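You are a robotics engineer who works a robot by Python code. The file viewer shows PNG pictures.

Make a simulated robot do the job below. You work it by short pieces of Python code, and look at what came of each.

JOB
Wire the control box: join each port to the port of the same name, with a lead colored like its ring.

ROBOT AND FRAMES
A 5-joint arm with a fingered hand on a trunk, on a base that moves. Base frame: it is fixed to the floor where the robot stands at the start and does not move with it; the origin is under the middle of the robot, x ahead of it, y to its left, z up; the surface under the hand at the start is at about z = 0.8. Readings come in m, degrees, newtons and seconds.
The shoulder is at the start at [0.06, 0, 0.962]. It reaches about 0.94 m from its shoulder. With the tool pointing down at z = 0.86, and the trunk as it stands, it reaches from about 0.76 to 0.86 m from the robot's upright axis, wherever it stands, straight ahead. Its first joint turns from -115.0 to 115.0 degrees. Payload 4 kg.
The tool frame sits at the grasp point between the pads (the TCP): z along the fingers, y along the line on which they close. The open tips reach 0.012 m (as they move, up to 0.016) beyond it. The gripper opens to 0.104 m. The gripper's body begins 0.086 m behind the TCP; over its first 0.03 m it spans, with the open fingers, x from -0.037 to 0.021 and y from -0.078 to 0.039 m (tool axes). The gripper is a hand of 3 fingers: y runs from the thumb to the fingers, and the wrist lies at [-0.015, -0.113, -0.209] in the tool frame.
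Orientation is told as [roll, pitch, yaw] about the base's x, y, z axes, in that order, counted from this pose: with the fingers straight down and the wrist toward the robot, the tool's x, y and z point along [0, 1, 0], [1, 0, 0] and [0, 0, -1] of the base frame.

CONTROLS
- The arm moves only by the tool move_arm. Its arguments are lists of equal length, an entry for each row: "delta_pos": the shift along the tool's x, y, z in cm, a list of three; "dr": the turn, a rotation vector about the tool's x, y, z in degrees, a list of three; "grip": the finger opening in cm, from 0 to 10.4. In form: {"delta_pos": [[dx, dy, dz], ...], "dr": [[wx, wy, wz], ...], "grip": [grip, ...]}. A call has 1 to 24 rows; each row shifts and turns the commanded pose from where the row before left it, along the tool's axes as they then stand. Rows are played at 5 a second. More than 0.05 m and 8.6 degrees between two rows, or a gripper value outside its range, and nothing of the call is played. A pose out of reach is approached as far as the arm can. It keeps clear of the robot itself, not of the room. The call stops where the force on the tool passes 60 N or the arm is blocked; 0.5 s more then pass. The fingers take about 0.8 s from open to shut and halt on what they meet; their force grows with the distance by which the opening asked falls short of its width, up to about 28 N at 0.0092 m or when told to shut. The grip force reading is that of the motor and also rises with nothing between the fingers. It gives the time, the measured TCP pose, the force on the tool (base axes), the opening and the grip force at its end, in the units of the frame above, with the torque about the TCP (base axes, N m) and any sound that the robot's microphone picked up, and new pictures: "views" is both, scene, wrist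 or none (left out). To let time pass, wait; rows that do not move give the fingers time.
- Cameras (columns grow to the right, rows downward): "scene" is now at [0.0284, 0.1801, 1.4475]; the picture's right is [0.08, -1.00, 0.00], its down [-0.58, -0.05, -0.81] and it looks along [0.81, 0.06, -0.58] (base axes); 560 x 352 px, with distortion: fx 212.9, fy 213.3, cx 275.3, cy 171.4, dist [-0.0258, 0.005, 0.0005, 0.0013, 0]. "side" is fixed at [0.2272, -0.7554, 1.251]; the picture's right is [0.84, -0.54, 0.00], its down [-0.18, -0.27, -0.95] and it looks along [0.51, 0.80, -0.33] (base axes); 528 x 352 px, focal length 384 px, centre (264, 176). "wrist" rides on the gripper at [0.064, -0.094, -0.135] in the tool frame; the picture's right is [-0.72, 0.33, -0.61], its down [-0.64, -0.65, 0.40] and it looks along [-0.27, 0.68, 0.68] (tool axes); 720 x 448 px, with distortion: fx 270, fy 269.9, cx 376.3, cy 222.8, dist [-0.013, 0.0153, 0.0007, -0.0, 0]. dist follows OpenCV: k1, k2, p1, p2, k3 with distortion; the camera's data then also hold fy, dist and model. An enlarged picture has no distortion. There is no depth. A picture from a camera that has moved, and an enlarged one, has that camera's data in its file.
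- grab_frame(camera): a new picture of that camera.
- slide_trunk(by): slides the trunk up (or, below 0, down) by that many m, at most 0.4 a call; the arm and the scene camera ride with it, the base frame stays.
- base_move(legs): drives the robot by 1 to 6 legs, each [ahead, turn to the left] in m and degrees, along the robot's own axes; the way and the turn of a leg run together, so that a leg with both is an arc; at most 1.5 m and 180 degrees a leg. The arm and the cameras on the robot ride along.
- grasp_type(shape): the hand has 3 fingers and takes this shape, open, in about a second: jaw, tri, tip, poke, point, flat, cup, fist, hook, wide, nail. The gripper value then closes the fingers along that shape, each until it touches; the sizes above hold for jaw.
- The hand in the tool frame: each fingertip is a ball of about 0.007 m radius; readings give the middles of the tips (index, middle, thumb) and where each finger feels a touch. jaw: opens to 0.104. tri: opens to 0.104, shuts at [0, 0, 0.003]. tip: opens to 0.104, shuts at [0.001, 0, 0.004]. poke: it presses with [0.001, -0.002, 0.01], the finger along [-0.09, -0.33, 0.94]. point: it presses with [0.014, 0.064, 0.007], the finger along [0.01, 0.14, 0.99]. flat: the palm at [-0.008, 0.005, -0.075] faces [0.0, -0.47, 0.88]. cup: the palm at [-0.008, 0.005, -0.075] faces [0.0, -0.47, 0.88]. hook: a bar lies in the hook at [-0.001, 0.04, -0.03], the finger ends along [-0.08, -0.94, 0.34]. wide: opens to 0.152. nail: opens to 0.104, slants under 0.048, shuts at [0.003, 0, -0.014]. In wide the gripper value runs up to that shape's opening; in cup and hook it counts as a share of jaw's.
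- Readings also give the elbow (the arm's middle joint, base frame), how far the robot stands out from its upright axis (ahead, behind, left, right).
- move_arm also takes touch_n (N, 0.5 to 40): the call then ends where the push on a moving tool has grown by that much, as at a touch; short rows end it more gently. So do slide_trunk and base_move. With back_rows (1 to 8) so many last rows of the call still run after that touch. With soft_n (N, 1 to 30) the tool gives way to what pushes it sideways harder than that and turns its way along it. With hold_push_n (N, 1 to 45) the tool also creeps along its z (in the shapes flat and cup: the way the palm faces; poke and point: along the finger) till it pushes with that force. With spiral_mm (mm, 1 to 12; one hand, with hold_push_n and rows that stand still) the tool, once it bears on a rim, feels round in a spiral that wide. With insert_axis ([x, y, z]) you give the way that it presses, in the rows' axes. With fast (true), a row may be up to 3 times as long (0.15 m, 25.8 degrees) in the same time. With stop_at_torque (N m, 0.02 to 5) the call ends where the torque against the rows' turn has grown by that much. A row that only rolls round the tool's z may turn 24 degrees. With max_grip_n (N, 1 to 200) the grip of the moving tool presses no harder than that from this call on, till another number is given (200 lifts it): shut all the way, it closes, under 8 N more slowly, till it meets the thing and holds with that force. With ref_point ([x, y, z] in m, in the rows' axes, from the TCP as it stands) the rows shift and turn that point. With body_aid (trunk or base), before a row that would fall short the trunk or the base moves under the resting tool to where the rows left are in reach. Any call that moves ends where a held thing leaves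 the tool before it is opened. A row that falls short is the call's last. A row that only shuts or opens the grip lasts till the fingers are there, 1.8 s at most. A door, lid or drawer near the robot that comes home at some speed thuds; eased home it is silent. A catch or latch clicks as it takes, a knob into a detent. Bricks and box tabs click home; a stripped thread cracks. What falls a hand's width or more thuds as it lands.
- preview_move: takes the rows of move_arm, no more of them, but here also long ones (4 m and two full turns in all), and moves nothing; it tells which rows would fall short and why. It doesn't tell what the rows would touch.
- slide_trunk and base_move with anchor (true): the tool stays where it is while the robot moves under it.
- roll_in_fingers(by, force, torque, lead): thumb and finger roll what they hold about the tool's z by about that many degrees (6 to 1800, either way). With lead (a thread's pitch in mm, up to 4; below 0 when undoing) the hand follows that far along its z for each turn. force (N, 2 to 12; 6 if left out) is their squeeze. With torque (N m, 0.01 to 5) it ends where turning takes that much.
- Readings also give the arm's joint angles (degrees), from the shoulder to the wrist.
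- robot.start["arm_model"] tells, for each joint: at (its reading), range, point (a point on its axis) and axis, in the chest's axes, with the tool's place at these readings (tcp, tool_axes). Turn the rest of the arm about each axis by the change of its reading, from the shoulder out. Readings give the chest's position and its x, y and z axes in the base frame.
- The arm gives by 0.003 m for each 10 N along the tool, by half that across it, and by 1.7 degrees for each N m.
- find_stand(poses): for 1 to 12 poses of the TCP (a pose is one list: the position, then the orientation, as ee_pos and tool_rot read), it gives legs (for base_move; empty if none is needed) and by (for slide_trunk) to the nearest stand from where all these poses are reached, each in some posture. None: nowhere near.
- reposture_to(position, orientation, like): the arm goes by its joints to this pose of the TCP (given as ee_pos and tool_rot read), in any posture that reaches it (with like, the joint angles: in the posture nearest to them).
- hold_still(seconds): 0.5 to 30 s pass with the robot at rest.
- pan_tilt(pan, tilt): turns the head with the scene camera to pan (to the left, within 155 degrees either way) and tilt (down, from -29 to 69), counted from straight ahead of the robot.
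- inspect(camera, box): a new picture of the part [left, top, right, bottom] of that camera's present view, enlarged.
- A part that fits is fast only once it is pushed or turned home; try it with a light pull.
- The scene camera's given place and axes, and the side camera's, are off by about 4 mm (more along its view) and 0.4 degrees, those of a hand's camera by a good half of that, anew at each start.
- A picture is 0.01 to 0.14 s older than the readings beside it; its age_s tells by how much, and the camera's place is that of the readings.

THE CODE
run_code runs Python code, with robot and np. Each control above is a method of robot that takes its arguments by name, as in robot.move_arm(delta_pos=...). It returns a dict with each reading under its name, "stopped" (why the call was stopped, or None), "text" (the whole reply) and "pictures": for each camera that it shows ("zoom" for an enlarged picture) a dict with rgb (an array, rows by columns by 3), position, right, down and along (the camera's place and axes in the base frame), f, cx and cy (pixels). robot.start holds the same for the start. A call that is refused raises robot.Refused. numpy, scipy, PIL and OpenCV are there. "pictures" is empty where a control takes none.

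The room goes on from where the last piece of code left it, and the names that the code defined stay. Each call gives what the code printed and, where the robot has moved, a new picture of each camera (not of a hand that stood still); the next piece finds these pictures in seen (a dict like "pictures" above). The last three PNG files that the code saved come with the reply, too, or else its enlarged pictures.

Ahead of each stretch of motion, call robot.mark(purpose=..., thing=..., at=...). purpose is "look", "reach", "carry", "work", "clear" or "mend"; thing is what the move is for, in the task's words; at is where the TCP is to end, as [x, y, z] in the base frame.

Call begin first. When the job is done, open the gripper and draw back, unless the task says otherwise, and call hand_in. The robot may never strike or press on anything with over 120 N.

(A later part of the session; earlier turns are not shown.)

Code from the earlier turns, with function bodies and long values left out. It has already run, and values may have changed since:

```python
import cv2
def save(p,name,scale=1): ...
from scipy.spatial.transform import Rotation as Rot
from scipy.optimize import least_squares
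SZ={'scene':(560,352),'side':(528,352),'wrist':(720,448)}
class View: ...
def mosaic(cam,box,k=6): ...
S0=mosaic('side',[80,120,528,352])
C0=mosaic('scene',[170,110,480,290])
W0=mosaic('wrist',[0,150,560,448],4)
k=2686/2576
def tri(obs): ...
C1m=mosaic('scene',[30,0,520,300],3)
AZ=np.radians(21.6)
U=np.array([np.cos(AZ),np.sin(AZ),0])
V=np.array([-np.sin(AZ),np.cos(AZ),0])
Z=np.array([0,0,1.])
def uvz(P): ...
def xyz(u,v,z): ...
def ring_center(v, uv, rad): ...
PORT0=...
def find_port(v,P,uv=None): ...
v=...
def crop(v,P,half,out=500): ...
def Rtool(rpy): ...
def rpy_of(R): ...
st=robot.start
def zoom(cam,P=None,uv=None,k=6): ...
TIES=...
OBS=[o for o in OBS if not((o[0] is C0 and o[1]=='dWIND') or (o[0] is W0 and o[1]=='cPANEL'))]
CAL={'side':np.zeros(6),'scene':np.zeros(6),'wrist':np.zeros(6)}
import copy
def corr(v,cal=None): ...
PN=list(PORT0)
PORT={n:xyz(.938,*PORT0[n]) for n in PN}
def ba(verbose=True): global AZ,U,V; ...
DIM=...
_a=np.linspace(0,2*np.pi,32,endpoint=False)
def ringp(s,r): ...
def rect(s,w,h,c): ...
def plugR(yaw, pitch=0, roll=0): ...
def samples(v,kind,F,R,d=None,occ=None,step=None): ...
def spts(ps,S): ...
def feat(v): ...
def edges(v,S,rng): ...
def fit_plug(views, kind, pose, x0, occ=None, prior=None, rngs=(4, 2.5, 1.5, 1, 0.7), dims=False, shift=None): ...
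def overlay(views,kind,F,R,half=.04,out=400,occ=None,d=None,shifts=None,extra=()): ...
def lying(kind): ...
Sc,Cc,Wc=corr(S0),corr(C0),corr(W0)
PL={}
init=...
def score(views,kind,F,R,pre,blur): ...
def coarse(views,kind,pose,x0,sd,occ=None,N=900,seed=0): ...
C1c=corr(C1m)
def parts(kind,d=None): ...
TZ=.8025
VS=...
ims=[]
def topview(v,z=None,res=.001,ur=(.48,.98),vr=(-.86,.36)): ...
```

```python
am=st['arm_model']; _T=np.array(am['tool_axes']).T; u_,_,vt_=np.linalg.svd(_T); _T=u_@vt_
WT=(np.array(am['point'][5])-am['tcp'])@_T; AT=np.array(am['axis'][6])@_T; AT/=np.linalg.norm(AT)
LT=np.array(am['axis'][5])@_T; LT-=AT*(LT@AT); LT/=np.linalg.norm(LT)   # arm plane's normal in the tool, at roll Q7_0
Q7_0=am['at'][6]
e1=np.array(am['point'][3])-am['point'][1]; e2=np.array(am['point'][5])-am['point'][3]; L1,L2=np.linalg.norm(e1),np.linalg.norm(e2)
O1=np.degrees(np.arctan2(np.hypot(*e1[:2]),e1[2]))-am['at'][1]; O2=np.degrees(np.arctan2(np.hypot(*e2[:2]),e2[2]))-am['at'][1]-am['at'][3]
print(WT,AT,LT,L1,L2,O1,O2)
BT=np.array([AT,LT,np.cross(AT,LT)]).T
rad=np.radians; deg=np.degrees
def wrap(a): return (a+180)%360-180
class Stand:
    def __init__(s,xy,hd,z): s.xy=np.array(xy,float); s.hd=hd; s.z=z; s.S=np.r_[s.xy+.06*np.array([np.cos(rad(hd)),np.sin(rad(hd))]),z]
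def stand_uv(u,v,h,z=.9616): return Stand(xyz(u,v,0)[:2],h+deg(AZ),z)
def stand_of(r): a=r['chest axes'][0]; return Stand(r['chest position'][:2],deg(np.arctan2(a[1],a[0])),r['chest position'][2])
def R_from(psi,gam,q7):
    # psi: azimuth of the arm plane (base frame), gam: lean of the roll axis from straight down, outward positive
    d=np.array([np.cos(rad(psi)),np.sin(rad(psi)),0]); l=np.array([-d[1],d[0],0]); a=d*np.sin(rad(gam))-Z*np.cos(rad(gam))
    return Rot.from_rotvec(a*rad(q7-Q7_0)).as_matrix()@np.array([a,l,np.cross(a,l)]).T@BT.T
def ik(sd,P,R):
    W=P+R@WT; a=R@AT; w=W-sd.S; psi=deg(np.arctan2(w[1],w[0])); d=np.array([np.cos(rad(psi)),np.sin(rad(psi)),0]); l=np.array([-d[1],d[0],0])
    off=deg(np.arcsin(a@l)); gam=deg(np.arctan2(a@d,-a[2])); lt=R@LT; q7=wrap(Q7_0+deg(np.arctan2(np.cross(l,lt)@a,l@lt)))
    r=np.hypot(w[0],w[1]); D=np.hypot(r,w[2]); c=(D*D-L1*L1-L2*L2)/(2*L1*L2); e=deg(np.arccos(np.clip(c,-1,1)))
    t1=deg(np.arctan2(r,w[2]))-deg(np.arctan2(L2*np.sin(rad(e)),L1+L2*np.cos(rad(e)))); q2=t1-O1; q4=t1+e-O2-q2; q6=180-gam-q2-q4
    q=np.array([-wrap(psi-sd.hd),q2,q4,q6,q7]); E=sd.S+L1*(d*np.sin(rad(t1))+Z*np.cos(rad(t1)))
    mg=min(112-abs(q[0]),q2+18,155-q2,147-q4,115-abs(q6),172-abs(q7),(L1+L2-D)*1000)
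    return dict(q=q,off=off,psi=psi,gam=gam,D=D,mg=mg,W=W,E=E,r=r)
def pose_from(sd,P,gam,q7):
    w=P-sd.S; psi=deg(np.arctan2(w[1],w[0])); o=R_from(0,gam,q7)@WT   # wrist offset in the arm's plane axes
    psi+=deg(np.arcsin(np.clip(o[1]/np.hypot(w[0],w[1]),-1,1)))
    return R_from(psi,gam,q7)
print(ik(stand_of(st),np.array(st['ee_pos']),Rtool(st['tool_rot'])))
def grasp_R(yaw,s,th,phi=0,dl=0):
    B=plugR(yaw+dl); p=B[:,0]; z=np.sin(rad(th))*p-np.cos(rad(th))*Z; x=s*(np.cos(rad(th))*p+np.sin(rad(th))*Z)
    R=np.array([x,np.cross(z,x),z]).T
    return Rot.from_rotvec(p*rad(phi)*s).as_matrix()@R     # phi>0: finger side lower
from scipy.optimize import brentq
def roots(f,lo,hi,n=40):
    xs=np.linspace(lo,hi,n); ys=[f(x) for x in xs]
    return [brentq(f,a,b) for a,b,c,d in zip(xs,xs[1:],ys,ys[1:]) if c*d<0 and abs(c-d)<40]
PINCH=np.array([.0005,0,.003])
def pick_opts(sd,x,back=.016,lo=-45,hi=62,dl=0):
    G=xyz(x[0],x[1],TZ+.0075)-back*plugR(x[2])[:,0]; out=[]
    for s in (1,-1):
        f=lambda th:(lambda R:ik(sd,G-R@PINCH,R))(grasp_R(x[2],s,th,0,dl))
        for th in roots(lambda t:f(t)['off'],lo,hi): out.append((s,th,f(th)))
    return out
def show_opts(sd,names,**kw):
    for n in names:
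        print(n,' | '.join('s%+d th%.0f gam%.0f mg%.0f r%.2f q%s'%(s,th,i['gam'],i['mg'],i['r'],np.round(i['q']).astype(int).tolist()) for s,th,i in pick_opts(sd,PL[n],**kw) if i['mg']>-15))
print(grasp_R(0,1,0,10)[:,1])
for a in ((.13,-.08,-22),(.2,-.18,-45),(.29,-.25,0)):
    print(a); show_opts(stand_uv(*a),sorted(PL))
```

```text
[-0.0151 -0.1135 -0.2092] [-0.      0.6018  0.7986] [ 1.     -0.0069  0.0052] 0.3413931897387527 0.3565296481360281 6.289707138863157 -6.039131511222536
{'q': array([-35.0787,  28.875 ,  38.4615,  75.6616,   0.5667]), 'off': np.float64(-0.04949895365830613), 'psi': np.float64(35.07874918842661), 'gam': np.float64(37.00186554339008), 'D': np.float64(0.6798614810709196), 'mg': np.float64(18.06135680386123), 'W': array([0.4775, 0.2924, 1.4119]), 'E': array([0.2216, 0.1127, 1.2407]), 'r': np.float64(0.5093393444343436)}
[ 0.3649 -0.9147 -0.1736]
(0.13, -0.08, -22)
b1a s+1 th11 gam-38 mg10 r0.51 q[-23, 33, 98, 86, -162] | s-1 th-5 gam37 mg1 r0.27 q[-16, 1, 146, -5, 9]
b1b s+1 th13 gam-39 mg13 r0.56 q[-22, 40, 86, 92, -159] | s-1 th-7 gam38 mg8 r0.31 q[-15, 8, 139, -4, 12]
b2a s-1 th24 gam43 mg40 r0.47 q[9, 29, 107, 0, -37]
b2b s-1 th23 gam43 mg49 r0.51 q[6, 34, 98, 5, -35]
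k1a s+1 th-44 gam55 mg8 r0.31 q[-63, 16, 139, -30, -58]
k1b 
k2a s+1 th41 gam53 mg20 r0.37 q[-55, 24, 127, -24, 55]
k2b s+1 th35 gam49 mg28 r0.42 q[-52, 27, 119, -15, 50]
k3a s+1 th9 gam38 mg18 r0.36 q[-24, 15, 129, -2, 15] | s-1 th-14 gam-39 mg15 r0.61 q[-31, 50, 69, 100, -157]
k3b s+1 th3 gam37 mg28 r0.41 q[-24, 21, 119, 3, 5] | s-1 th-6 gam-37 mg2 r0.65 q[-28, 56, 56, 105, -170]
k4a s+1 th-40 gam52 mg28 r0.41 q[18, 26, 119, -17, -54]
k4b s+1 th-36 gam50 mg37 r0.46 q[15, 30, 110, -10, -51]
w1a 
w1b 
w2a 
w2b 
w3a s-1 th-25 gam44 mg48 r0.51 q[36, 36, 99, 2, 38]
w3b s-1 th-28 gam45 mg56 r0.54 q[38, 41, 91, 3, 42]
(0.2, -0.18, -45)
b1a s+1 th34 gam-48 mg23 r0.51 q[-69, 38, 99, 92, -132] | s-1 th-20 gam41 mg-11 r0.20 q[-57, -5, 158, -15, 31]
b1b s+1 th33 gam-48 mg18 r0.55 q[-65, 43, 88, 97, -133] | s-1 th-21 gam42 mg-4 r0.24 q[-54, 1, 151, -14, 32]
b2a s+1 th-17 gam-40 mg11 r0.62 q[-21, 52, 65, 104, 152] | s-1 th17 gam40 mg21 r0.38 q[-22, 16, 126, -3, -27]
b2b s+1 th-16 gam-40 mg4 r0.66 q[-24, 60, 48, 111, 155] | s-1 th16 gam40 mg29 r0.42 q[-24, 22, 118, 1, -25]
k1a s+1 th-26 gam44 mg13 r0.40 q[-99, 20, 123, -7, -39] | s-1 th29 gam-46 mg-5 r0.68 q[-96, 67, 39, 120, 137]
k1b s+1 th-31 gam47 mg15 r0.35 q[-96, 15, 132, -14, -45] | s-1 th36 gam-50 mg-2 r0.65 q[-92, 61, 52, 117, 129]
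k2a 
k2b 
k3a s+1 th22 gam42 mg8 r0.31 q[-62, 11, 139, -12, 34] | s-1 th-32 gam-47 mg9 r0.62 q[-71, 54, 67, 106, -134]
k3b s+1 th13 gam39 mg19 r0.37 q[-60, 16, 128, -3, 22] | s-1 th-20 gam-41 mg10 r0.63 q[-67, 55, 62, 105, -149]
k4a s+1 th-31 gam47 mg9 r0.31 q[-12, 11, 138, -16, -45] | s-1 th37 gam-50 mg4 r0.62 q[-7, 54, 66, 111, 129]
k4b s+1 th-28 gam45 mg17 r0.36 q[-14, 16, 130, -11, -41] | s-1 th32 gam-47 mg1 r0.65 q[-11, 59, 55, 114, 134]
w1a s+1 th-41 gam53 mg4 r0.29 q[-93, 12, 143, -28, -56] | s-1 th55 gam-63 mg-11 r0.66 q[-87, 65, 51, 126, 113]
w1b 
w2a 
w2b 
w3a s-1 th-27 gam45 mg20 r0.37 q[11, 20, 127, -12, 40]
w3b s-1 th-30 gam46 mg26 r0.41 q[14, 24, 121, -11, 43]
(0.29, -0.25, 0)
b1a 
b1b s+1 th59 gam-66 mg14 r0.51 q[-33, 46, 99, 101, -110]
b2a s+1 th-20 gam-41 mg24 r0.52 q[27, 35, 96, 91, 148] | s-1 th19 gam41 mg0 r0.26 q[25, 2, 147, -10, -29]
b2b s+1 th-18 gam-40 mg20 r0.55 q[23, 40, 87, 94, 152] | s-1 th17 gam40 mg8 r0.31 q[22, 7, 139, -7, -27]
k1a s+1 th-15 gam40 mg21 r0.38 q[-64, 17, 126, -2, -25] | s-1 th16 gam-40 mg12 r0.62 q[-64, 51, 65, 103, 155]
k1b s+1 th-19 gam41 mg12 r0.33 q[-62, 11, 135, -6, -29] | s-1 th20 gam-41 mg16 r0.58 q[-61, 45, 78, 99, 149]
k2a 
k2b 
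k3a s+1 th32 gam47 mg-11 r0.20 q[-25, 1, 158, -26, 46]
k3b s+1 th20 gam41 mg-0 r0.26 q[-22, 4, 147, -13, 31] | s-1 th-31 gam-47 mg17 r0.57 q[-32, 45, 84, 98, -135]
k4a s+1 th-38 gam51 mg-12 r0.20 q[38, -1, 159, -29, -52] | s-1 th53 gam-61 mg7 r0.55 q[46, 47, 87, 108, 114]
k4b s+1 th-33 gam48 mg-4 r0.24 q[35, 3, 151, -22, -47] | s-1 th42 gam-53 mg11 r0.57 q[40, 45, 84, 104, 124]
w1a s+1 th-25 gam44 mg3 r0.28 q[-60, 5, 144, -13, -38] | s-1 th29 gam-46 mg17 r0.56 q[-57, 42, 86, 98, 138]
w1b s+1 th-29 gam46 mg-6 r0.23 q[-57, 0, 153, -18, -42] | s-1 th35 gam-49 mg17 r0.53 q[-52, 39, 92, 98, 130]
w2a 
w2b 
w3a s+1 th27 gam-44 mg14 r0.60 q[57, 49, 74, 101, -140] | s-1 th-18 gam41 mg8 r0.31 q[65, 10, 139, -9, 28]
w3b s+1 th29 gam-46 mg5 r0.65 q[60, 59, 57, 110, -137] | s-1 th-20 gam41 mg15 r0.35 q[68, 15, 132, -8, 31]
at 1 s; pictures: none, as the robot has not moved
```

```python
LAST=[None]
def keep(r,show=True):
    LAST[0]=r
    if show: print('t',r['time'],'stop:',r['stopped'],'| uvz',uvz(r['ee_pos']).round(4),'rot',r['tool_rot'],'F(uvz)',uvz(r['force']).round(1),'M',r['moment'],'w',r['gripper_width'],'ff',r['finger_force'],'q',[r['joint angles'][i] for i in(0,1,3,5,6)], {k:v for k,v in r.items() if k not in st and k!='arm_model'})
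    return r
robot.mark(purpose='reach',thing='black lead, first plug (for TRIM)',at=xyz(.68,.225,.81).round(3).tolist())
r=keep(robot.pan_tilt(pan=22,tilt=42),False)
r=keep(robot.base_move(legs=[[0.14,0]]))
r=keep(robot.grasp_type(shape='tip')); print(r['text'])
sd=stand_of(r); print(uvz(np.r_[sd.xy,0]),sd.hd-deg(AZ)); show_opts(sd,['k2a','k2b','k3a','k3b'])
```

```text
t 4.3 stop: None | uvz [0.7903 0.0823 1.2018] rot [0.3, 0.0, 34.4] F(uvz) [ 0.4  0.5 -0.3] M [0.01, 0.0, 0.0] w 0.1034 ff 0.1 q [-35.0, 28.9, 38.4, 75.6, 0.5] {}
t 5.2 stop: None | uvz [0.7898 0.0825 1.2021] rot [0.3, 0.0, 34.4] F(uvz) [-0.  -0.3 -0.1] M [-0.01, 0.01, 0.01] w 0.099 ff 0.0 q [-35.0, 28.9, 38.4, 75.6, 0.5] {}
time: 5.2
ee_pos: [0.703, 0.3693, 1.2021]
tool_rot: [0.3, 0.0, 34.4]
force: [0.1, -0.3, -0.1]
moment: [-0.01, 0.01, 0.01]
gripper_width: 0.099
finger_force: 0.0
shape: tip
fingertips: [[0.0004, 0.0576, 0.0027], [-0.0092, -0.0035, -0.0421], [0.0001, -0.0586, 0.0021]]
joint angles: [-35.0, 28.9, 0.0, 38.4, 0.0, 75.6, 0.5]
elbow: [0.363, 0.1124, 1.24]
trunk travel left (down, up): [-0.475, 0.515]
robot x, y, heading: [0.1382, -0.0029, -0.1]
stands out: [0.621, 0.286, 0.414, 0.326]
chest position: [0.1385, -0.0004, 0.9626]
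chest axes: [[1.0, -0.0028, 0.0], [0.0028, 1.0, -0.0002], [0.0, 0.0002, 1.0]]
head pan, tilt: [22.0, 42.1]
[ 0.1285 -0.0517  0.    ] -21.90869225811995
k2a s+1 th36 gam50 mg18 r0.37 q[-52, 22, 129, -21, 51]
k2b s+1 th32 gam47 mg27 r0.41 q[-49, 26, 120, -13, 46]
k3a s+1 th7 gam37 mg18 r0.36 q[-21, 15, 129, -1, 11] | s-1 th-11 gam-38 mg10 r0.61 q[-27, 49, 71, 99, -162]
k3b s+1 th1 gam37 mg28 r0.41 q[-21, 21, 119, 4, 1] | s-1 th-4 gam-37 mg-2 r0.64 q[-25, 56, 57, 105, -174]
at 5 s; pictures: scene, wrist, side
```

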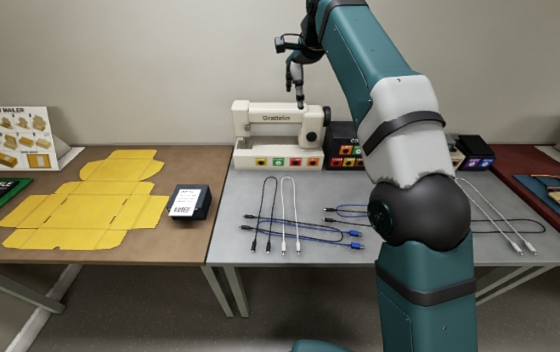

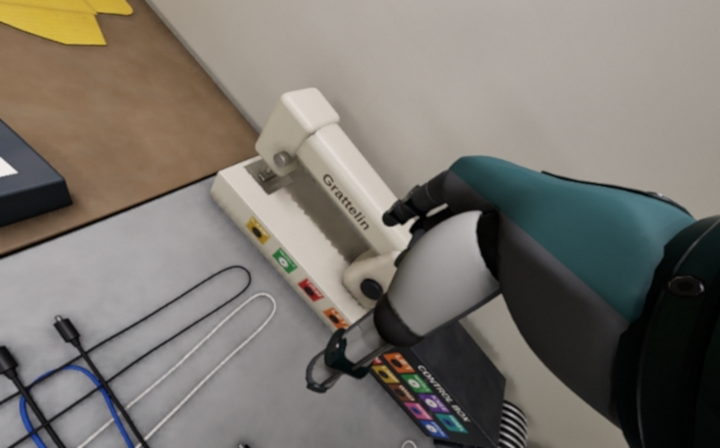

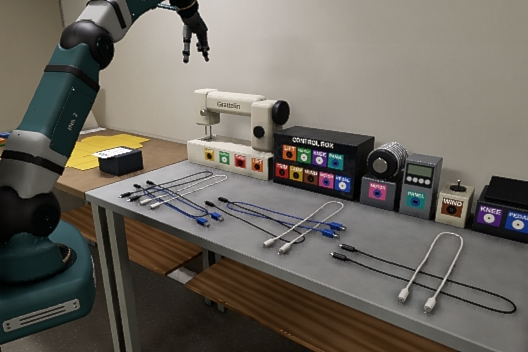

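```python
def cur():
    r=LAST[0]; return np.array(r['ee_pos']),Rtool(r['tool_rot'])
def add_ports(v,names=PN,verbose=True):
    w=corr(v); got=[]
    for n in names:
        P=PORT[n]; c=w.proj(P); q=(P-w.c); dist=np.linalg.norm(q)
        if q@w.R[:,2]<.03 or (q@U)/dist<.28: continue
        m=w.f*.016/dist
        if not(m<c[0]<v.rgb.shape[1]-m and m<c[1]<v.rgb.shape[0]-m): continue
        try: uv,sc,fr,me=find_port(w,P)
        except Exception as e: continue
        err=np.linalg.norm(uv-c)/w.f*dist*1e3
        if .93<sc<1.05 and fr>.85 and me<.3 and err<5: OBS.append((v,n,uv)); got.append('%s:%.1f'%(n,err))
    if verbose: print(v.name,got)
RING=.012
P,R=cur()
zs2=corr(zoom('side',P+[0,0,.06],k=4)); zc2=corr(zoom('scene',P+[0,0,.06],k=4))
save(np.hstack([zs2.rgb,zc2.rgb]),'a.png',1.7)
v=mosaic('wrist',[230,200,480,448],4); add_ports(v)
v=mosaic('scene',[240,140,500,180],6); add_ports(v)
s=ba()
```

```text
Traceback (most recent call last):
  File "code18", line 19, in <module>
    save(np.hstack([zs2.rgb,zc2.rgb]),'a.png',1.7)
         ~~~~~~~~~^^^^^^^^^^^^^^^^^^^
ValueError: all the input array dimensions except for the concatenation axis must match exactly, but along dimension 0, the array at index 0 has size 352 and the array at index 1 has size 350
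at 5 s; pictures: 092_zoom.png, 094_zoom.png
```

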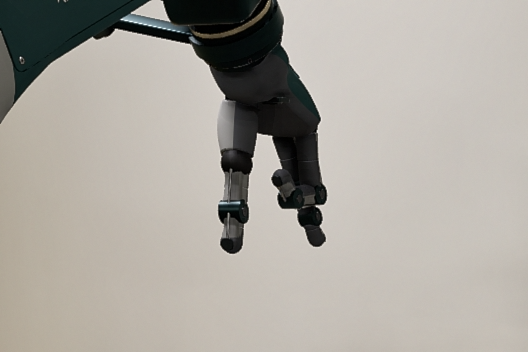

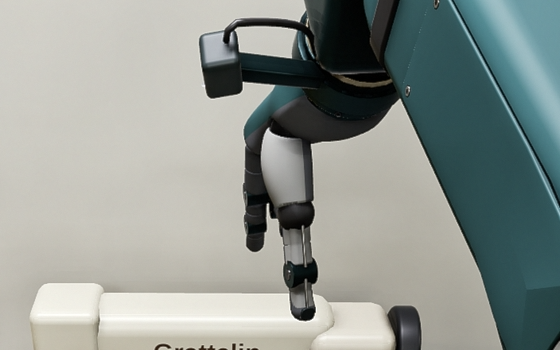

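```python
def mosaic(cam,box,k=6):
    W,H=SZ[cam]; w,h=W/k,H/k
    box=[max(0,box[0]),max(0,box[1]),min(W,box[2]),min(H,box[3])]
    nx=max(1,int(np.ceil((box[2]-box[0]-w)/(w*0.85)))+1); ny=max(1,int(np.ceil((box[3]-box[1]-h)/(h*0.85)))+1)
    tiles=[]
    for y in np.linspace(min(box[1],H-h),min(max(box[1],box[3]-h),H-h),ny):
        for x in np.linspace(min(box[0],W-w),min(max(box[0],box[2]-w),W-w),nx):
            tiles.append(robot.inspect(camera=cam,box=[float(x),float(y),float(min(x+w,W)),float(min(y+h,H))])['pictures']['zoom'])
    f=np.median([t['f'] for t in tiles])
    x0=min(-t['cx']*f/t['f'] for t in tiles); x1=max((t['rgb'].shape[1]-t['cx'])*f/t['f'] for t in tiles)
    y0=min(-t['cy']*f/t['f'] for t in tiles); y1=max((t['rgb'].shape[0]-t['cy'])*f/t['f'] for t in tiles)
    OW,OH=int(x1-x0),int(y1-y0); acc=np.zeros((OH,OW,3),np.float32); ww=np.zeros((OH,OW),np.float32)
    for t in tiles:
        H,W=t['rgb'].shape[:2]
        wt=np.minimum(np.minimum(np.arange(W),np.arange(W)[::-1])[None,:],np.minimum(np.arange(H),np.arange(H)[::-1])[:,None]).astype(np.float32)+.01
        s=f/t['f']; M=np.array([[s,0,-t['cx']*s-x0],[0,s,-t['cy']*s-y0]])
        w_=cv2.warpAffine(wt,M,(OW,OH)); acc+=cv2.warpAffine(t['rgb'].astype(np.float32),M,(OW,OH),flags=cv2.INTER_CUBIC,borderMode=cv2.BORDER_REPLICATE)*w_[...,None]; ww+=w_
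    p=dict(tiles[0]); p['rgb']=np.clip(acc/np.maximum(ww,1e-6)[...,None],0,255).astype(np.uint8); p['f']=f; p['cx']=-x0; p['cy']=-y0
    return View(p,cam)
v=mosaic('wrist',[230,200,480,448],4); add_ports(v)
v=mosaic('scene',[240,140,500,180],6); add_ports(v)
s=ba()
# rough hand model: spheres in the tool frame (mm), for an opening g
def hand_spheres(g=.014):
    g=g*1e3/2; S=[]
    def chain(pts):
        for a,b in zip(pts,pts[1:]):
            for t in np.linspace(0,1,4)[:-1]: S.append(np.array(a)*(1-t)+np.array(b)*t)
        S.append(np.array(pts[-1],float))
    chain([(0,-g-8,3,8),(0,-g*.75-21,-17,10.5),(0,-g*.4-36,-50,11),(0,-52,-85,17)])
    chain([(.5,g+7,4,7),(3,g*.9+14,-12,9),(6,g*.55+25,-36,9.5),(12,26,-80,10)])
    chain([(-9,-3.5,-42,7),(-11,11,-31,9),(-13,33,-38,9.5),(-18,26,-80,10)])
    chain([(-8,10,-100,28),(-8,-25,-110,29),(-12,-50,-125,32)])
    W=WT*1e3; chain([tuple(W+AT*95)+(38,),tuple(W+AT*55)+(46,),tuple(W)+(58,)])
    chain([(68,-105,-146,26),(10,-80,-150,12)])
    return np.array(S)*1e-3
BOX=[(.51,1.12,-.85,.345,.76,TZ),(.51,1.12,.35,1.5,.76,.80),(.935,1.07,-.075,.315,.8,.885),(.955,1.05,-.13,.31,.8,1.045),(.935,1.07,-.385,-.093,.8,.976),(.935,1.07,-.5,-.405,.8,.975),
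     (.935,1.07,-.6,-.517,.8,.972),(.935,1.07,-.683,-.61,.8,.91),(.935,1.07,-.83,-.697,.8,.93),(.61,.78,.39,.52,.8,.87),(1.10,1.3,-2,2,0,2.5)]
BN=['table','table2','sewbed','sewarm','cbox','motor','panel','wind','pedal','label','wall']
DONE={}
def clear(P,R,g=.014,sd=None,skip_tips=False):
    H=hand_spheres(g)
    if skip_tips: H=H[np.linalg.norm(H[:,:3]*[1,0,1],axis=1)>.013]
    C=P+H[:,:3]@R.T; r=H[:,3]
    if sd is not None:
        i=ik(sd,P,R); t=np.linspace(0,1,8)[:,None]; C=np.vstack([C,i['W']*(1-t)+i['E']*t,i['E']*(1-t)+sd.S*t]); r=np.r_[r,np.linspace(.058,.075,8),np.full(8,.075)]
    C=uvz(C); best=(9,'',None)
    bx=list(zip(BN,BOX))+[(n,(.935-.04,.935,uvz(PORT[n])[1]-.0075,uvz(PORT[n])[1]+.0075,PORT[n][2]-.007,PORT[n][2]+.007)) for n in DONE]
    for n,b in bx:
        b=np.array(b).reshape(3,2); d=np.linalg.norm(np.maximum(0,np.maximum(b[:,0]-C,C-b[:,1])),axis=1)-r; j=np.argmin(d)
        if d[j]<best[0]: best=(round(float(d[j]),4),n,int(j))
    return best
from scipy.interpolate import PchipInterpolator
def red(sd,P,R): i=ik(sd,P,R); return np.r_[P,i['gam'],i['q'][4]]
def path(sd,start,wps,v=.04,w=7.5,ease=(True,True),polar=False):
    # wps: list of (P,R); returns poses, one per row, all reachable by five joints
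    K=np.array([red(sd,*start)]+[red(sd,*x) for x in wps])
    d=np.r_[0,np.cumsum([max(np.linalg.norm(b[:3]-a[:3])/v,np.linalg.norm(b[3:]-a[3:])/w,1e-3)**.75 for a,b in zip(K,K[1:])])]
    f=PchipInterpolator(d,K); ts=np.linspace(0,d[-1],300); X=f(ts); Rs=Rot.from_matrix([pose_from(sd,x[:3],x[3],x[4]) for x in X])
    c=np.r_[0,np.cumsum(np.maximum(np.linalg.norm(np.diff(X[:,:3],axis=0),axis=1)/v,deg((Rs[:-1].inv()*Rs[1:]).magnitude())/w)+1e-9)]
    for n in range(1,200):
        wt=np.ones(n)
        if ease[0]: wt*=np.minimum(1,(np.arange(n)+1)/2.5)
        if ease[1]: wt*=np.minimum(1,(np.arange(n)[::-1]+1)/3.5)
        if wt.sum()>=c[-1]: break
    X=f(np.interp(np.cumsum(wt)/wt.sum()*c[-1],c,ts))
    return [(x[:3],pose_from(sd,x[:3],x[3],x[4])) for x in X]
def rows(start,poses):
    P,R=start; dp=[];dr=[]
    for Q,S in poses:
        dp.append(((Q-P)@R*100).round(4).tolist()); dr.append(deg(Rot.from_matrix(R.T@S).as_rotvec()).round(4).tolist()); P,R=Q,S
    return dp,dr
def check(sd,poses,g=.014,skip_tips=True):
    I=[ik(sd,*p) for p in poses]; C=[clear(*p,g,sd,skip_tips) for p in poses]; j=int(np.argmin([c[0] for c in C]))
    print('rows',len(poses),'min margin %.0f'%min(i['mg'] for i in I),'min r %.2f'%min(i['r'] for i in I),'clear',C[j],'at row',j,'end q',I[-1]['q'].round(0))
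    return min(i['mg'] for i in I),C[j][0]
GRIP=[10.4]
def play(poses,grip=None,show=True,**kw):
    n=len(poses); g=np.full(n,GRIP[0]) if grip is None else (np.full(n,grip) if np.isscalar(grip) else np.array(grip))
    parts_=np.array_split(np.arange(n),int(np.ceil(n/24)))
    for ix in parts_:
        dp,dr=rows(cur(),[poses[i] for i in ix])
        r=robot.move_arm(delta_pos=dp,dr=dr,grip=[float(x) for x in g[ix]],**kw); GRIP[0]=float(g[ix][-1]); keep(r,show and (ix is parts_[-1] or r['stopped']))
        if r['stopped']: return r
    P,R=cur()
    if show: print('  err mm',(uvz(P-poses[-1][0])*1e3).round(1),'deg',deg(Rot.from_matrix(R@poses[-1][1].T).as_rotvec()).round(2))
    return r
def pick_pose(sd,x,s,bent,back=.016,h=.0075,dl=0,th=None):
    G=xyz(x[0],x[1],TZ+h)-back*plugR(x[2])[:,0]
    o=[o for o in pick_opts(sd,x,back,dl=dl) if o[0]==s and o[2]['gam']*bent>0][0]
    R=grasp_R(x[2],s,o[1],0,dl); return G-R@PINCH,R,o[1]
def ins_pose(sd,port,Ft,pt,gap,up=None):
    # the held plug (front face Ft, axis pt, tool frame) on the port's axis, its face gap from the port; returns the reachable rolls
    b=np.cross(pt,[0,1.,0]); b/=np.linalg.norm(b); Bt=np.array([pt,np.cross(b,pt),b]).T
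    def pose(ro): R=plugR(0,0,ro)@Bt.T; return PORT[port]-gap*U-R@Ft,R
    o=[pose(ro) for ro in roots(lambda ro:ik(sd,*pose(ro))['off'],-180,180,73)]
    return max(o,key=lambda p:-(p[1]@AT)[2]) if o else None
sd=stand_of(LAST[0]); Pg,Rg,th=pick_pose(sd,PL['k2b'],1,1); print(th,clear(Pg,Rg,.026,sd,True))
pt=Rg.T@plugR(PL['k2b'][2])[:,0]; Ft=PINCH+.016*pt
for n in ('dTRIM','cTRIM'):
    Pi,Ri=ins_pose(sd,n,Ft,pt,0); print(n,ik(sd,Pi,Ri),clear(Pi,Ri,.014,sd,True),uvz(Ri.T))
pre=(Pg+.05*Z,Rg); ps=path(sd,cur(),[(Pg+.16*Z,Rg),pre]); check(sd,ps)
dp,dr=rows(cur(),ps); print(robot.preview_move(delta_pos=dp,dr=dr,grip=[3.]*len(dp))['text'])
```

```text
wrist ['dLAMP:1.8', 'dNEEDLE:1.7', 'dLIFT:1.7', 'cLAMP:2.2', 'cWIND:2.5', 'cMOTOR:2.8', 'cPEDAL:3.3', 'cLIFT:2.1', 'cNEEDLE:2.3', 'cKNEE:2.6']
scene ['dLAMP:0.3', 'dNEEDLE:0.2', 'dTRIM:0.1', 'dLIFT:0.3', 'cTRIM:0.4', 'cLAMP:0.6', 'cWIND:0.6', 'cLIFT:0.4', 'dKNEE:1.0', 'dPEDAL:1.1']
side [-0.26 -0.34  0.04] [-0.7 -1.2  0.2]
scene [ 0.19 -0.15 -0.23] [-0.3  0.9  1.5]
wrist [ 0.34 -0.06 -0.12] [ 2.2  1.5 -1. ]
az 21.871571528148905 u0,z0,z1 [0.9367 0.8458 0.9108] sd 0.044533783802378116 [0.001  0.001  0.0009 0.001 ]
rms obs 0.7140562979373434 max 2.2485693016102766 ties [-0.2  0.4 -0.  -0.9 -0.4  0.4 -1.5 -0.1 -1.2 -0.3]
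32.12127874701437 (0.0137, 'table', 0)
dTRIM {'q': array([-29.3768,  48.167 ,  66.4746,  40.0089, 118.8195]), 'off': np.float64(1.1131941385122309e-14), 'psi': np.float64(29.216399761603043), 'gam': np.float64(25.349517976475195), 'D': np.float64(0.6214884855406181), 'mg': np.float64(53.18048311535483), 'W': array([0.7359, 0.3   , 1.0473]), 'E': array([0.4409, 0.135 , 1.1611]), 'r': np.float64(0.6156862693216444)} (0.0144, 'sewbed', 7) [[ 0.8469 -0.3768  0.3751]
 [ 0.     -0.7055 -0.7087]
 [ 0.5317  0.6002 -0.5975]]
cTRIM {'q': array([-15.1247,  47.8257,  66.5376,  40.3131, 103.0687]), 'off': np.float64(7.792358969585616e-14), 'psi': np.float64(14.96427741007855), 'gam': np.float64(25.32361861686424), 'D': np.float64(0.6213138591239032), 'mg': np.float64(65.82571823695886), 'W': array([0.7927, 0.1582, 1.0506]), 'E': array([0.4657, 0.0709, 1.1627]), 'r': np.float64(0.6150476611475655)} (0.0145, 'cbox', 7) [[ 0.8469 -0.3303  0.4167]
 [ 0.     -0.7836 -0.6212]
 [ 0.5317  0.5261 -0.6637]]
rows 13 min margin 24 min r 0.41 clear (0.0637, 'table', 0) at row 12 end q [-49.  19. 119.  -6.  46.]
every row is in reach
fingertips at the last pose, as now bent (base frame): [[0.602, 0.475, 0.861], [0.55, 0.429, 0.894], [0.489, 0.446, 0.861]]
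at 5 s; pictures: scene, wrist, side, 102_zoom.png, 103_zoom.png, 104_zoom.png
```

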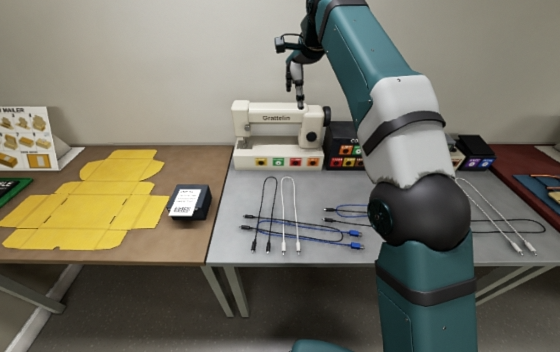

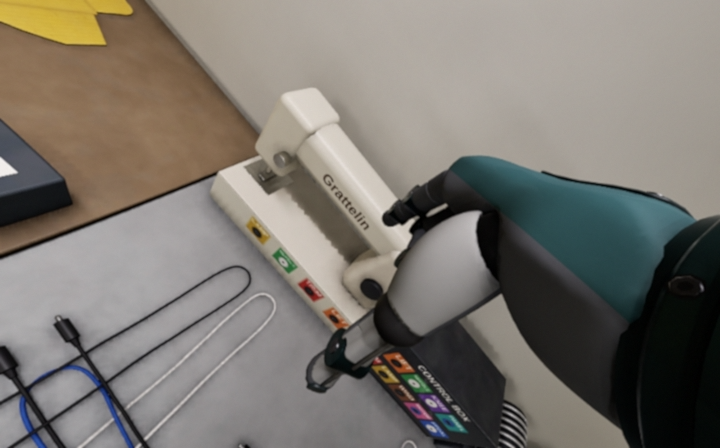

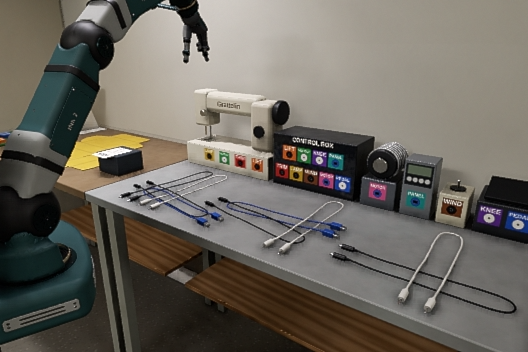

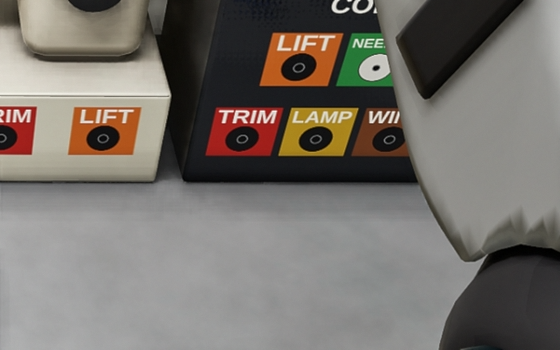

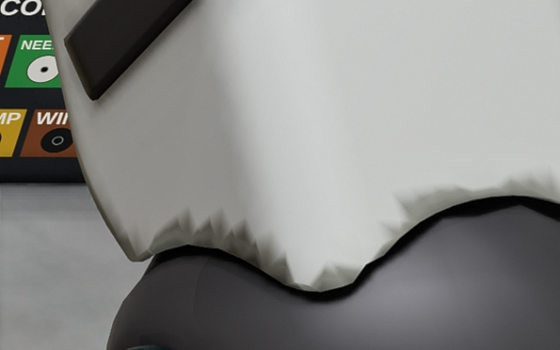

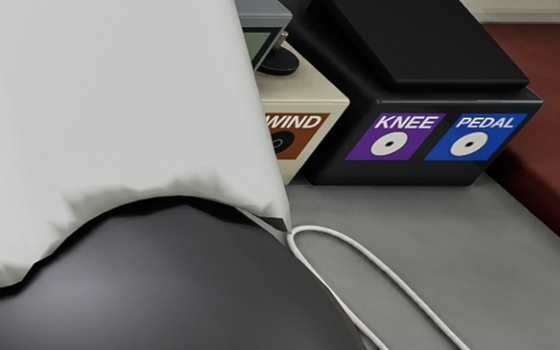

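```python
def ba(verbose=True):
    global AZ,U,V
    groups={}
    for v,n,uv in OBS: groups.setdefault(id(v),(v,[],[])); groups[id(v)][1].append(n); groups[id(v)][2].append(uv)
    G=[]
    for v,ns,uv in groups.values():
        w=corr(v); P=np.array([PORT[n] for n in ns]); C=np.eye(2*len(ns))*.25**2
        if v.name!='side':
            J=[]
            for j in range(6):
                y=copy.copy(w); e=np.zeros(6); e[j]=rad(.08) if j<3 else .0005
                y.R=w.R@Rot.from_rotvec(e[:3]).as_matrix(); y.c=w.c+w.R@e[3:]; J.append((y.proj(P)-w.proj(P)).ravel())
            J=np.array(J).T; C=C*2+J@J.T
        ev,E=np.linalg.eigh(C); G.append((v,[PN.index(n) for n in ns],np.array(uv),E@np.diag(ev**-.5)@E.T))
    up=np.array([PORT0[n][1]>.9 for n in PN])
    def unpack(x):
        cal={c:x[6*i:6*i+6] for i,c in enumerate(('side','scene','wrist'))}
        az,u0,z0,z1=x[18:22]; u=np.array([np.cos(az),np.sin(az),0]); v=np.array([-np.sin(az),np.cos(az),0])
        return cal,u0*u+x[22:,None]*v+np.where(up,z1,z0)[:,None]*Z
    def res(x):
        cal,P=unpack(x); r=[Wh@(corr(v,cal).proj(P[ix])-uv).ravel() for v,ix,uv,Wh in G]
        for v,Q,uv,sg in TIES:
            w=corr(v,cal); r.append((w.proj(Q)-uv)/w.f*np.linalg.norm(Q-w.c)/sg)
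        for c,s in (('side',1),('scene',1),('wrist',.55)): r+=[cal[c][:3]/rad(.4*s),cal[c][3:]/(np.array([.004,.004,.007])*s)]
        return np.concatenate(r)
    x0=np.r_[CAL['side'],CAL['scene'],CAL['wrist'],AZ,PORT['dLAMP']@U,PORT['dLAMP'][2],PORT['cLIFT'][2],[PORT[n]@V for n in PN]]
    s=least_squares(res,x0,loss='soft_l1',f_scale=1.5,x_scale=1e-3)
    cal,P=unpack(s.x); CAL.update({c:cal[c].copy() for c in cal}); PORT.update(dict(zip(PN,P)))
    AZ=s.x[18]; U=np.array([np.cos(AZ),np.sin(AZ),0]); V=np.array([-np.sin(AZ),np.cos(AZ),0])
    sd=np.sqrt(np.diag(np.linalg.inv(s.jac.T@s.jac)))
    if verbose:
        print(' '.join('%s %s %s'%(c,deg(cal[c][:3]).round(2),(cal[c][3:]*1e3).round(1)) for c in cal))
        print('az %.2f'%deg(AZ),'u0,z0,z1',s.x[19:22],'v(cTRIM) %.4f'%s.x[26],'sd',(sd[19:23]*1e3).round(1),'rms %.2f max %.1f'%(np.sqrt(np.mean(s.fun[:2*len(OBS)]**2)),np.abs(s.fun[:2*len(OBS)]).max()))
    return s
s=ba()
def refit(n,views,x0=None,sd_=(.005,.005,8,0,0),zs=.001,occ=None,show=True,shift=None):
    kind=n[0]; x0=(PL[n] if x0 is None else np.array(x0,float)).copy()
    x0=coarse(views,kind,lying(kind),x0,sd_,occ=occ,N=700)
    x,q=fit_plug(views,kind,lying(kind),x0,prior=lambda x:[(x[3]-TZ)/zs,x[4]/3],rngs=(1.5,1,.7),occ=occ,shift=shift)
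    print(n,x[:5].round(4),q,'moved',((x[:2]-PL[n][:2])*1e3).round(1),(x[5:]*1e3).round(1)); PL[n]=x[:5]
    return overlay(views,kind,*lying(kind)(x),out=330,half=.035,occ=occ,shifts=x[5:] if shift is not None else None)
Sc,Cc,Wc=corr(S0),corr(C0),corr(W0)
for n in ('k2a','k2b'): refit(n,[Sc,Cc,Wc],zs=.003)
sd=stand_of(LAST[0]); Pg,Rg,th=pick_pose(sd,PL['k2b'],1,1)
ps=path(sd,cur(),[(Pg+.16*Z,Rg),(Pg+.04*Z,Rg)]); check(sd,ps)
r=play(ps,np.interp(np.arange(len(ps)),[0,len(ps)-4],[9.9,2.8]))
print(r['fingertips'])
vw=zoom('wrist',Pg+.01*Z,k=3); save(vw.rgb,'a.png')
```

```text
side [-0.2  -0.21  0.01] [-2.2  0.7 -3. ] scene [ 0.17 -0.06 -0.21] [-0.1  0.8  0.2] wrist [ 0.09  0.24 -0.11] [-0.2  0.4  0.4]
az 21.80 u0,z0,z1 [0.9364 0.846  0.911 ] v(cTRIM) -0.1317 sd [1.4 1.6 1.3 2.4] rms 0.31 max 1.4
k2a [ 0.6364  0.2473 81.9393  0.8032 -4.3736] [('side', 98, 0.39), ('scene', 129, 0.77), ('wrist', 212, 0.6)] moved [-0.2 -0.9] []
k2b [ 0.6818  0.24   82.1989  0.8029 -3.7222] [('side', 98, 0.45), ('scene', 124, 0.8), ('wrist', 196, 0.61)] moved [-0.  -0.8] []
rows 13 min margin 24 min r 0.41 clear (0.0537, 'table', 0) at row 12 end q [-49.  20. 119.  -7.  46.]
t 8.3 stop: None | uvz [0.6795 0.2208 0.8522] rot [31.9, 0.0, 14.0] F(uvz) [-0.3  0.3 -0.4] M [0.01, 0.02, 0.0] w 0.0294 ff 0.1 q [-49.2, 20.0, 119.4, -6.9, 45.9] {"joints allow a turn about the tool's z of": [0.0, 0.0]}
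  err mm [ 0.2 -1.4 -0.1] deg [-0.13 -0.03 -0.  ]
[[-0.0006, 0.0224, 0.0043], [-0.0091, -0.0045, -0.0476], [-0.0004, -0.0222, 0.0036]]
at 8 s; pictures: scene, wrist, side, a.png
```

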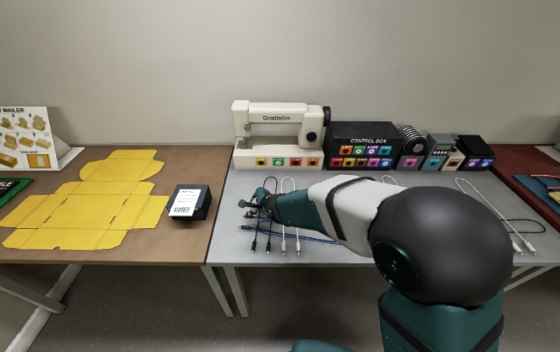

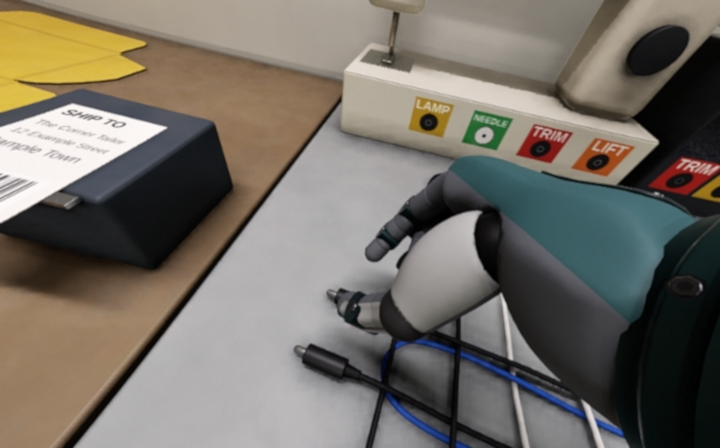

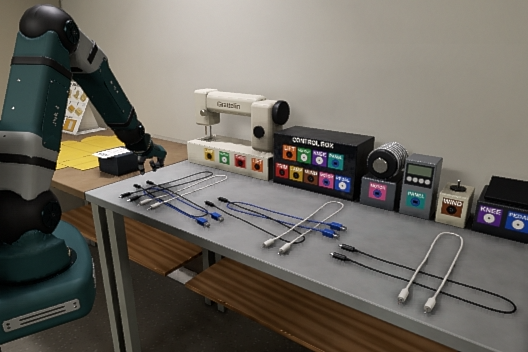

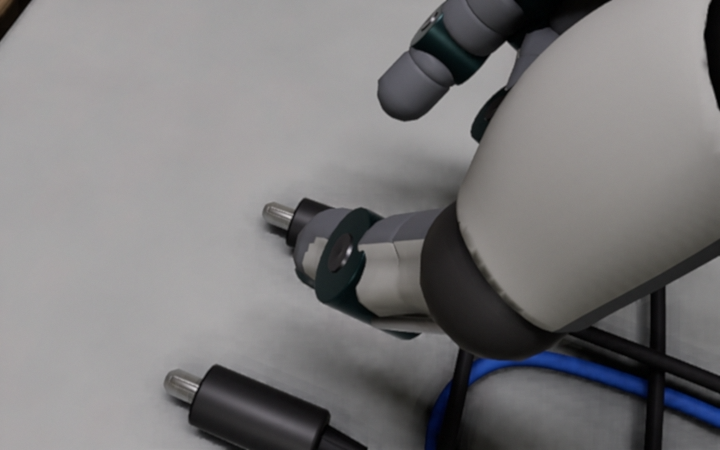

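```python
v=mosaic('wrist',[400,90,720,200],4); add_ports(v)
v=mosaic('scene',[240,140,500,180],6); add_ports(v)
s=ba()
def hand_occ(r=None,grow=.0015,extra=None):
    r=r or LAST[0]; P=np.array(r['ee_pos']); R=Rtool(r['tool_rot']); ft=np.array(r['fingertips']); g=ft[0,1]-ft[2,1]-.015
    H=hand_spheres(g); C=P+H[:,:3]@R.T; rr=H[:,3]+grow
    def occ(v,X):
        d=X-v.c; L=np.linalg.norm(d,axis=1); d=d/L[:,None]; t=np.clip((C-v.c)@d.T,0,L[None,:])  # spheres x rays
        e=np.linalg.norm(v.c+t[...,None]*d[None]-C[:,None],axis=2); m=np.linalg.norm(C-v.c,axis=1)>rr+.012
        return (e[m]<rr[m,None]).any(0)
    occ.C=C; occ.r=rr; return occ
vw2=corr(mosaic('wrist',[270,250,400,400],4)); Sc,Cc,Wc=corr(S0),corr(C0),corr(W0)
oc=hand_occ()
o2=lambda v,X: oc(v,X) if abs(v.c-vw2.c).max()<1e-6 else np.zeros(len(X),bool)
ims=[refit(n,[vw2,Sc,Cc,Wc],zs=.003,occ=o2,sd_=(.002,.002,2,.001,0)) for n in('k2a','k2b')]
save(np.vstack(ims),'a.png')
w=corr(vw); im=w.rgb.copy()
for c,r_ in list(zip(oc.C,oc.r-.0015))[:32]: cv2.circle(im,tuple(np.round(w.proj(c)).astype(int)),int(w.f*r_/((c-w.c)@w.R[:,2])),(255,0,0),1)
save(im,'b.png')
```

```text
wrist ['dLAMP:2.7', 'dNEEDLE:2.9', 'dTRIM:3.1', 'dLIFT:3.4', 'cTRIM:3.5']
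scene ['dLAMP:0.4', 'dNEEDLE:0.3', 'dTRIM:0.3', 'dLIFT:0.4', 'cTRIM:0.5', 'cLAMP:0.6', 'cWIND:0.6', 'cMOTOR:0.6', 'cPEDAL:0.6', 'cLIFT:0.5', 'cNEEDLE:0.5', 'cKNEE:0.5', 'cPANEL:0.5', 'dMOTOR:0.5', 'dPANEL:0.7', 'dWIND:0.9', 'dKNEE:1.1', 'dPEDAL:1.3']
side [-0.14 -0.16 -0.06] [-2.8  1.4 -3.1] scene [ 0.19 -0.03 -0.24] [0.5 0.3 1.6] wrist [ 0.1   0.32 -0.16] [-0.6  1.   1. ]
az 21.86 u0,z0,z1 [0.9363 0.8467 0.9117] v(cTRIM) -0.1333 sd [1.3 1.1 1.  2.1] rms 0.33 max 1.2
k2a [ 0.6368  0.2455 82.0064  0.8037 -4.8221] [('wrist', 195, 0.28), ('side', 98, 0.52), ('scene', 130, 0.82), ('wrist', 213, 0.68)] moved [ 0.4 -1.8] []
k2b [ 0.6821  0.2382 81.77    0.8034 -4.6338] [('wrist', 46, 0.15), ('side', 97, 0.54), ('scene', 124, 0.88), ('wrist', 195, 0.64)] moved [ 0.4 -1.9] []
at 8 s; pictures: a.png, b.png
```

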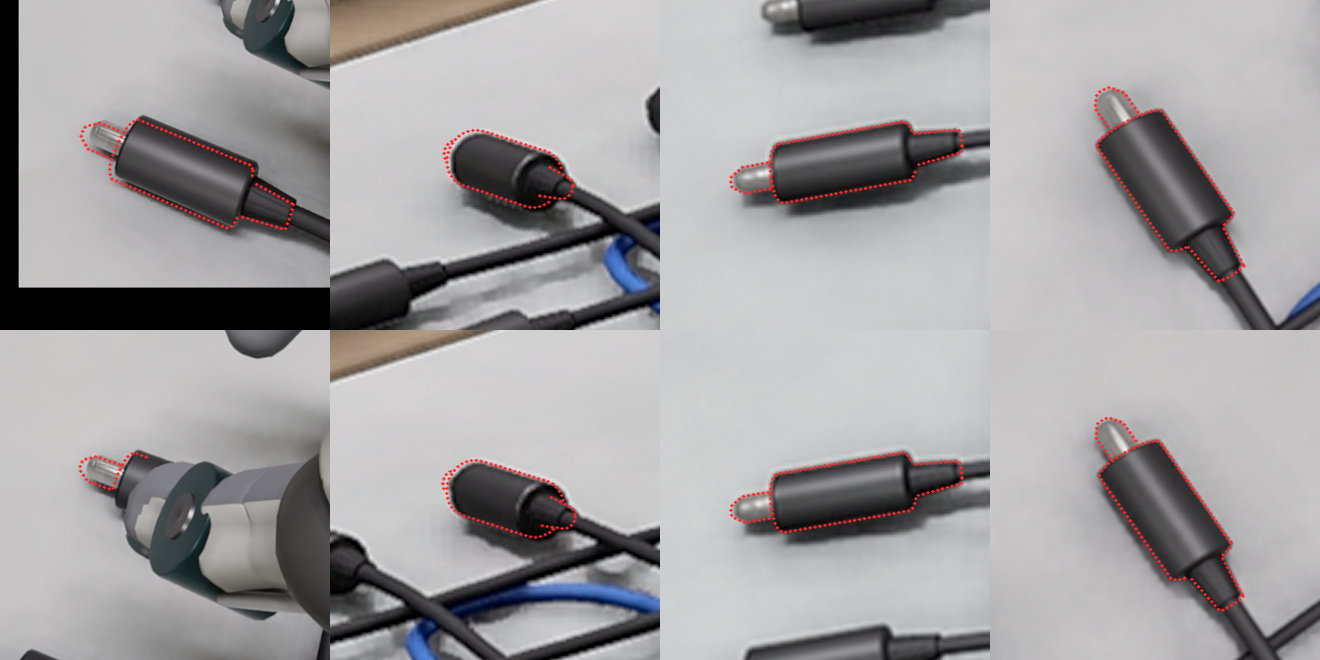

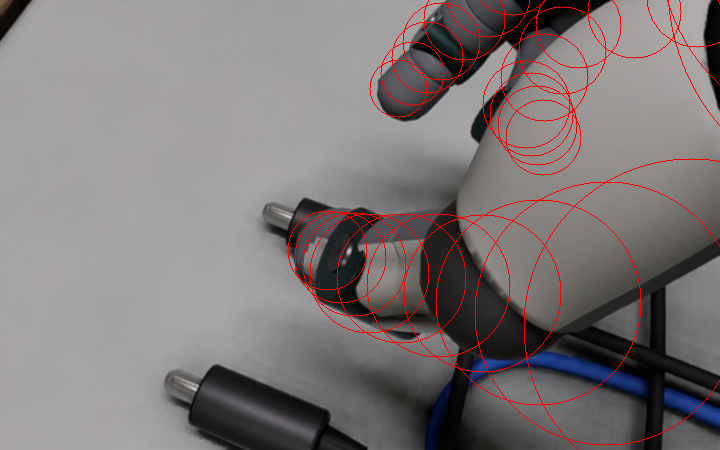

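```python
TZ=.8033
x=PL['k2b'].copy(); x[1]-=.0005; x[0]+=.0003
Pg,Rg,th=pick_pose(sd,x,1,1); P,R=cur()
ps=[(P+(Pg+.005*Z-P)*t,Rg) for t in np.linspace(0,1,8)[1:]]+[(Pg+h*1e-3*Z,Rg) for h in (3.5,2.5,1.5,.5,-.5,-1.5,-2.5)]
r=play(ps,2.6,touch_n=1.5); print(r['text'].split('\n')[0:2],r['fingertips'])
P,R=cur(); print('tips',uvz(P+np.array(r['fingertips'])@R.T), 'target',uvz(Pg))
vw=corr(zoom('wrist',P,k=3)); vs=corr(zoom('side',P,k=6))
oc=hand_occ(); save(overlay([vw,vs],'k',*lying('k')(PL['k2b']),out=500,occ=oc),'a.png')
```

```text
t 11.9 stop: stopped in row 14: the force on the tool changed by as much as was asked; the commanded pose now lies on the row's line, as far along as the tool got | uvz [0.6784 0.2212 0.8121] rot [32.4, 0.1, 13.6] F(uvz) [ 0.  -0.2  1.3] M [0.0, 0.0, -0.03] w 0.0279 ff 0.0 q [-49.3, 25.2, 120.5, -13.3, 46.6] {'touch': [None, None, [-0.0054, -0.023, 0.0114]], "joints allow a turn about the tool's z of": [0.0, 0.0], 'stopped in row 14': "the force on the tool changed by as much as was asked; the commanded pose now lies on the row's line, as far along as the tool got"}
['time: 11.9', 'ee_pos: [0.5472, 0.4579, 0.8121]'] [[0.0008, 0.0204, 0.0041], [-0.0091, -0.0045, -0.0476], [-0.0003, -0.0211, 0.0033]]
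tips [[0.699  0.2211 0.809 ]
 [0.6692 0.189  0.8474]
 [0.6577 0.2257 0.8092]] target [0.6799 0.2198 0.8131]
at 12 s; pictures: scene, wrist, side, a.png
```

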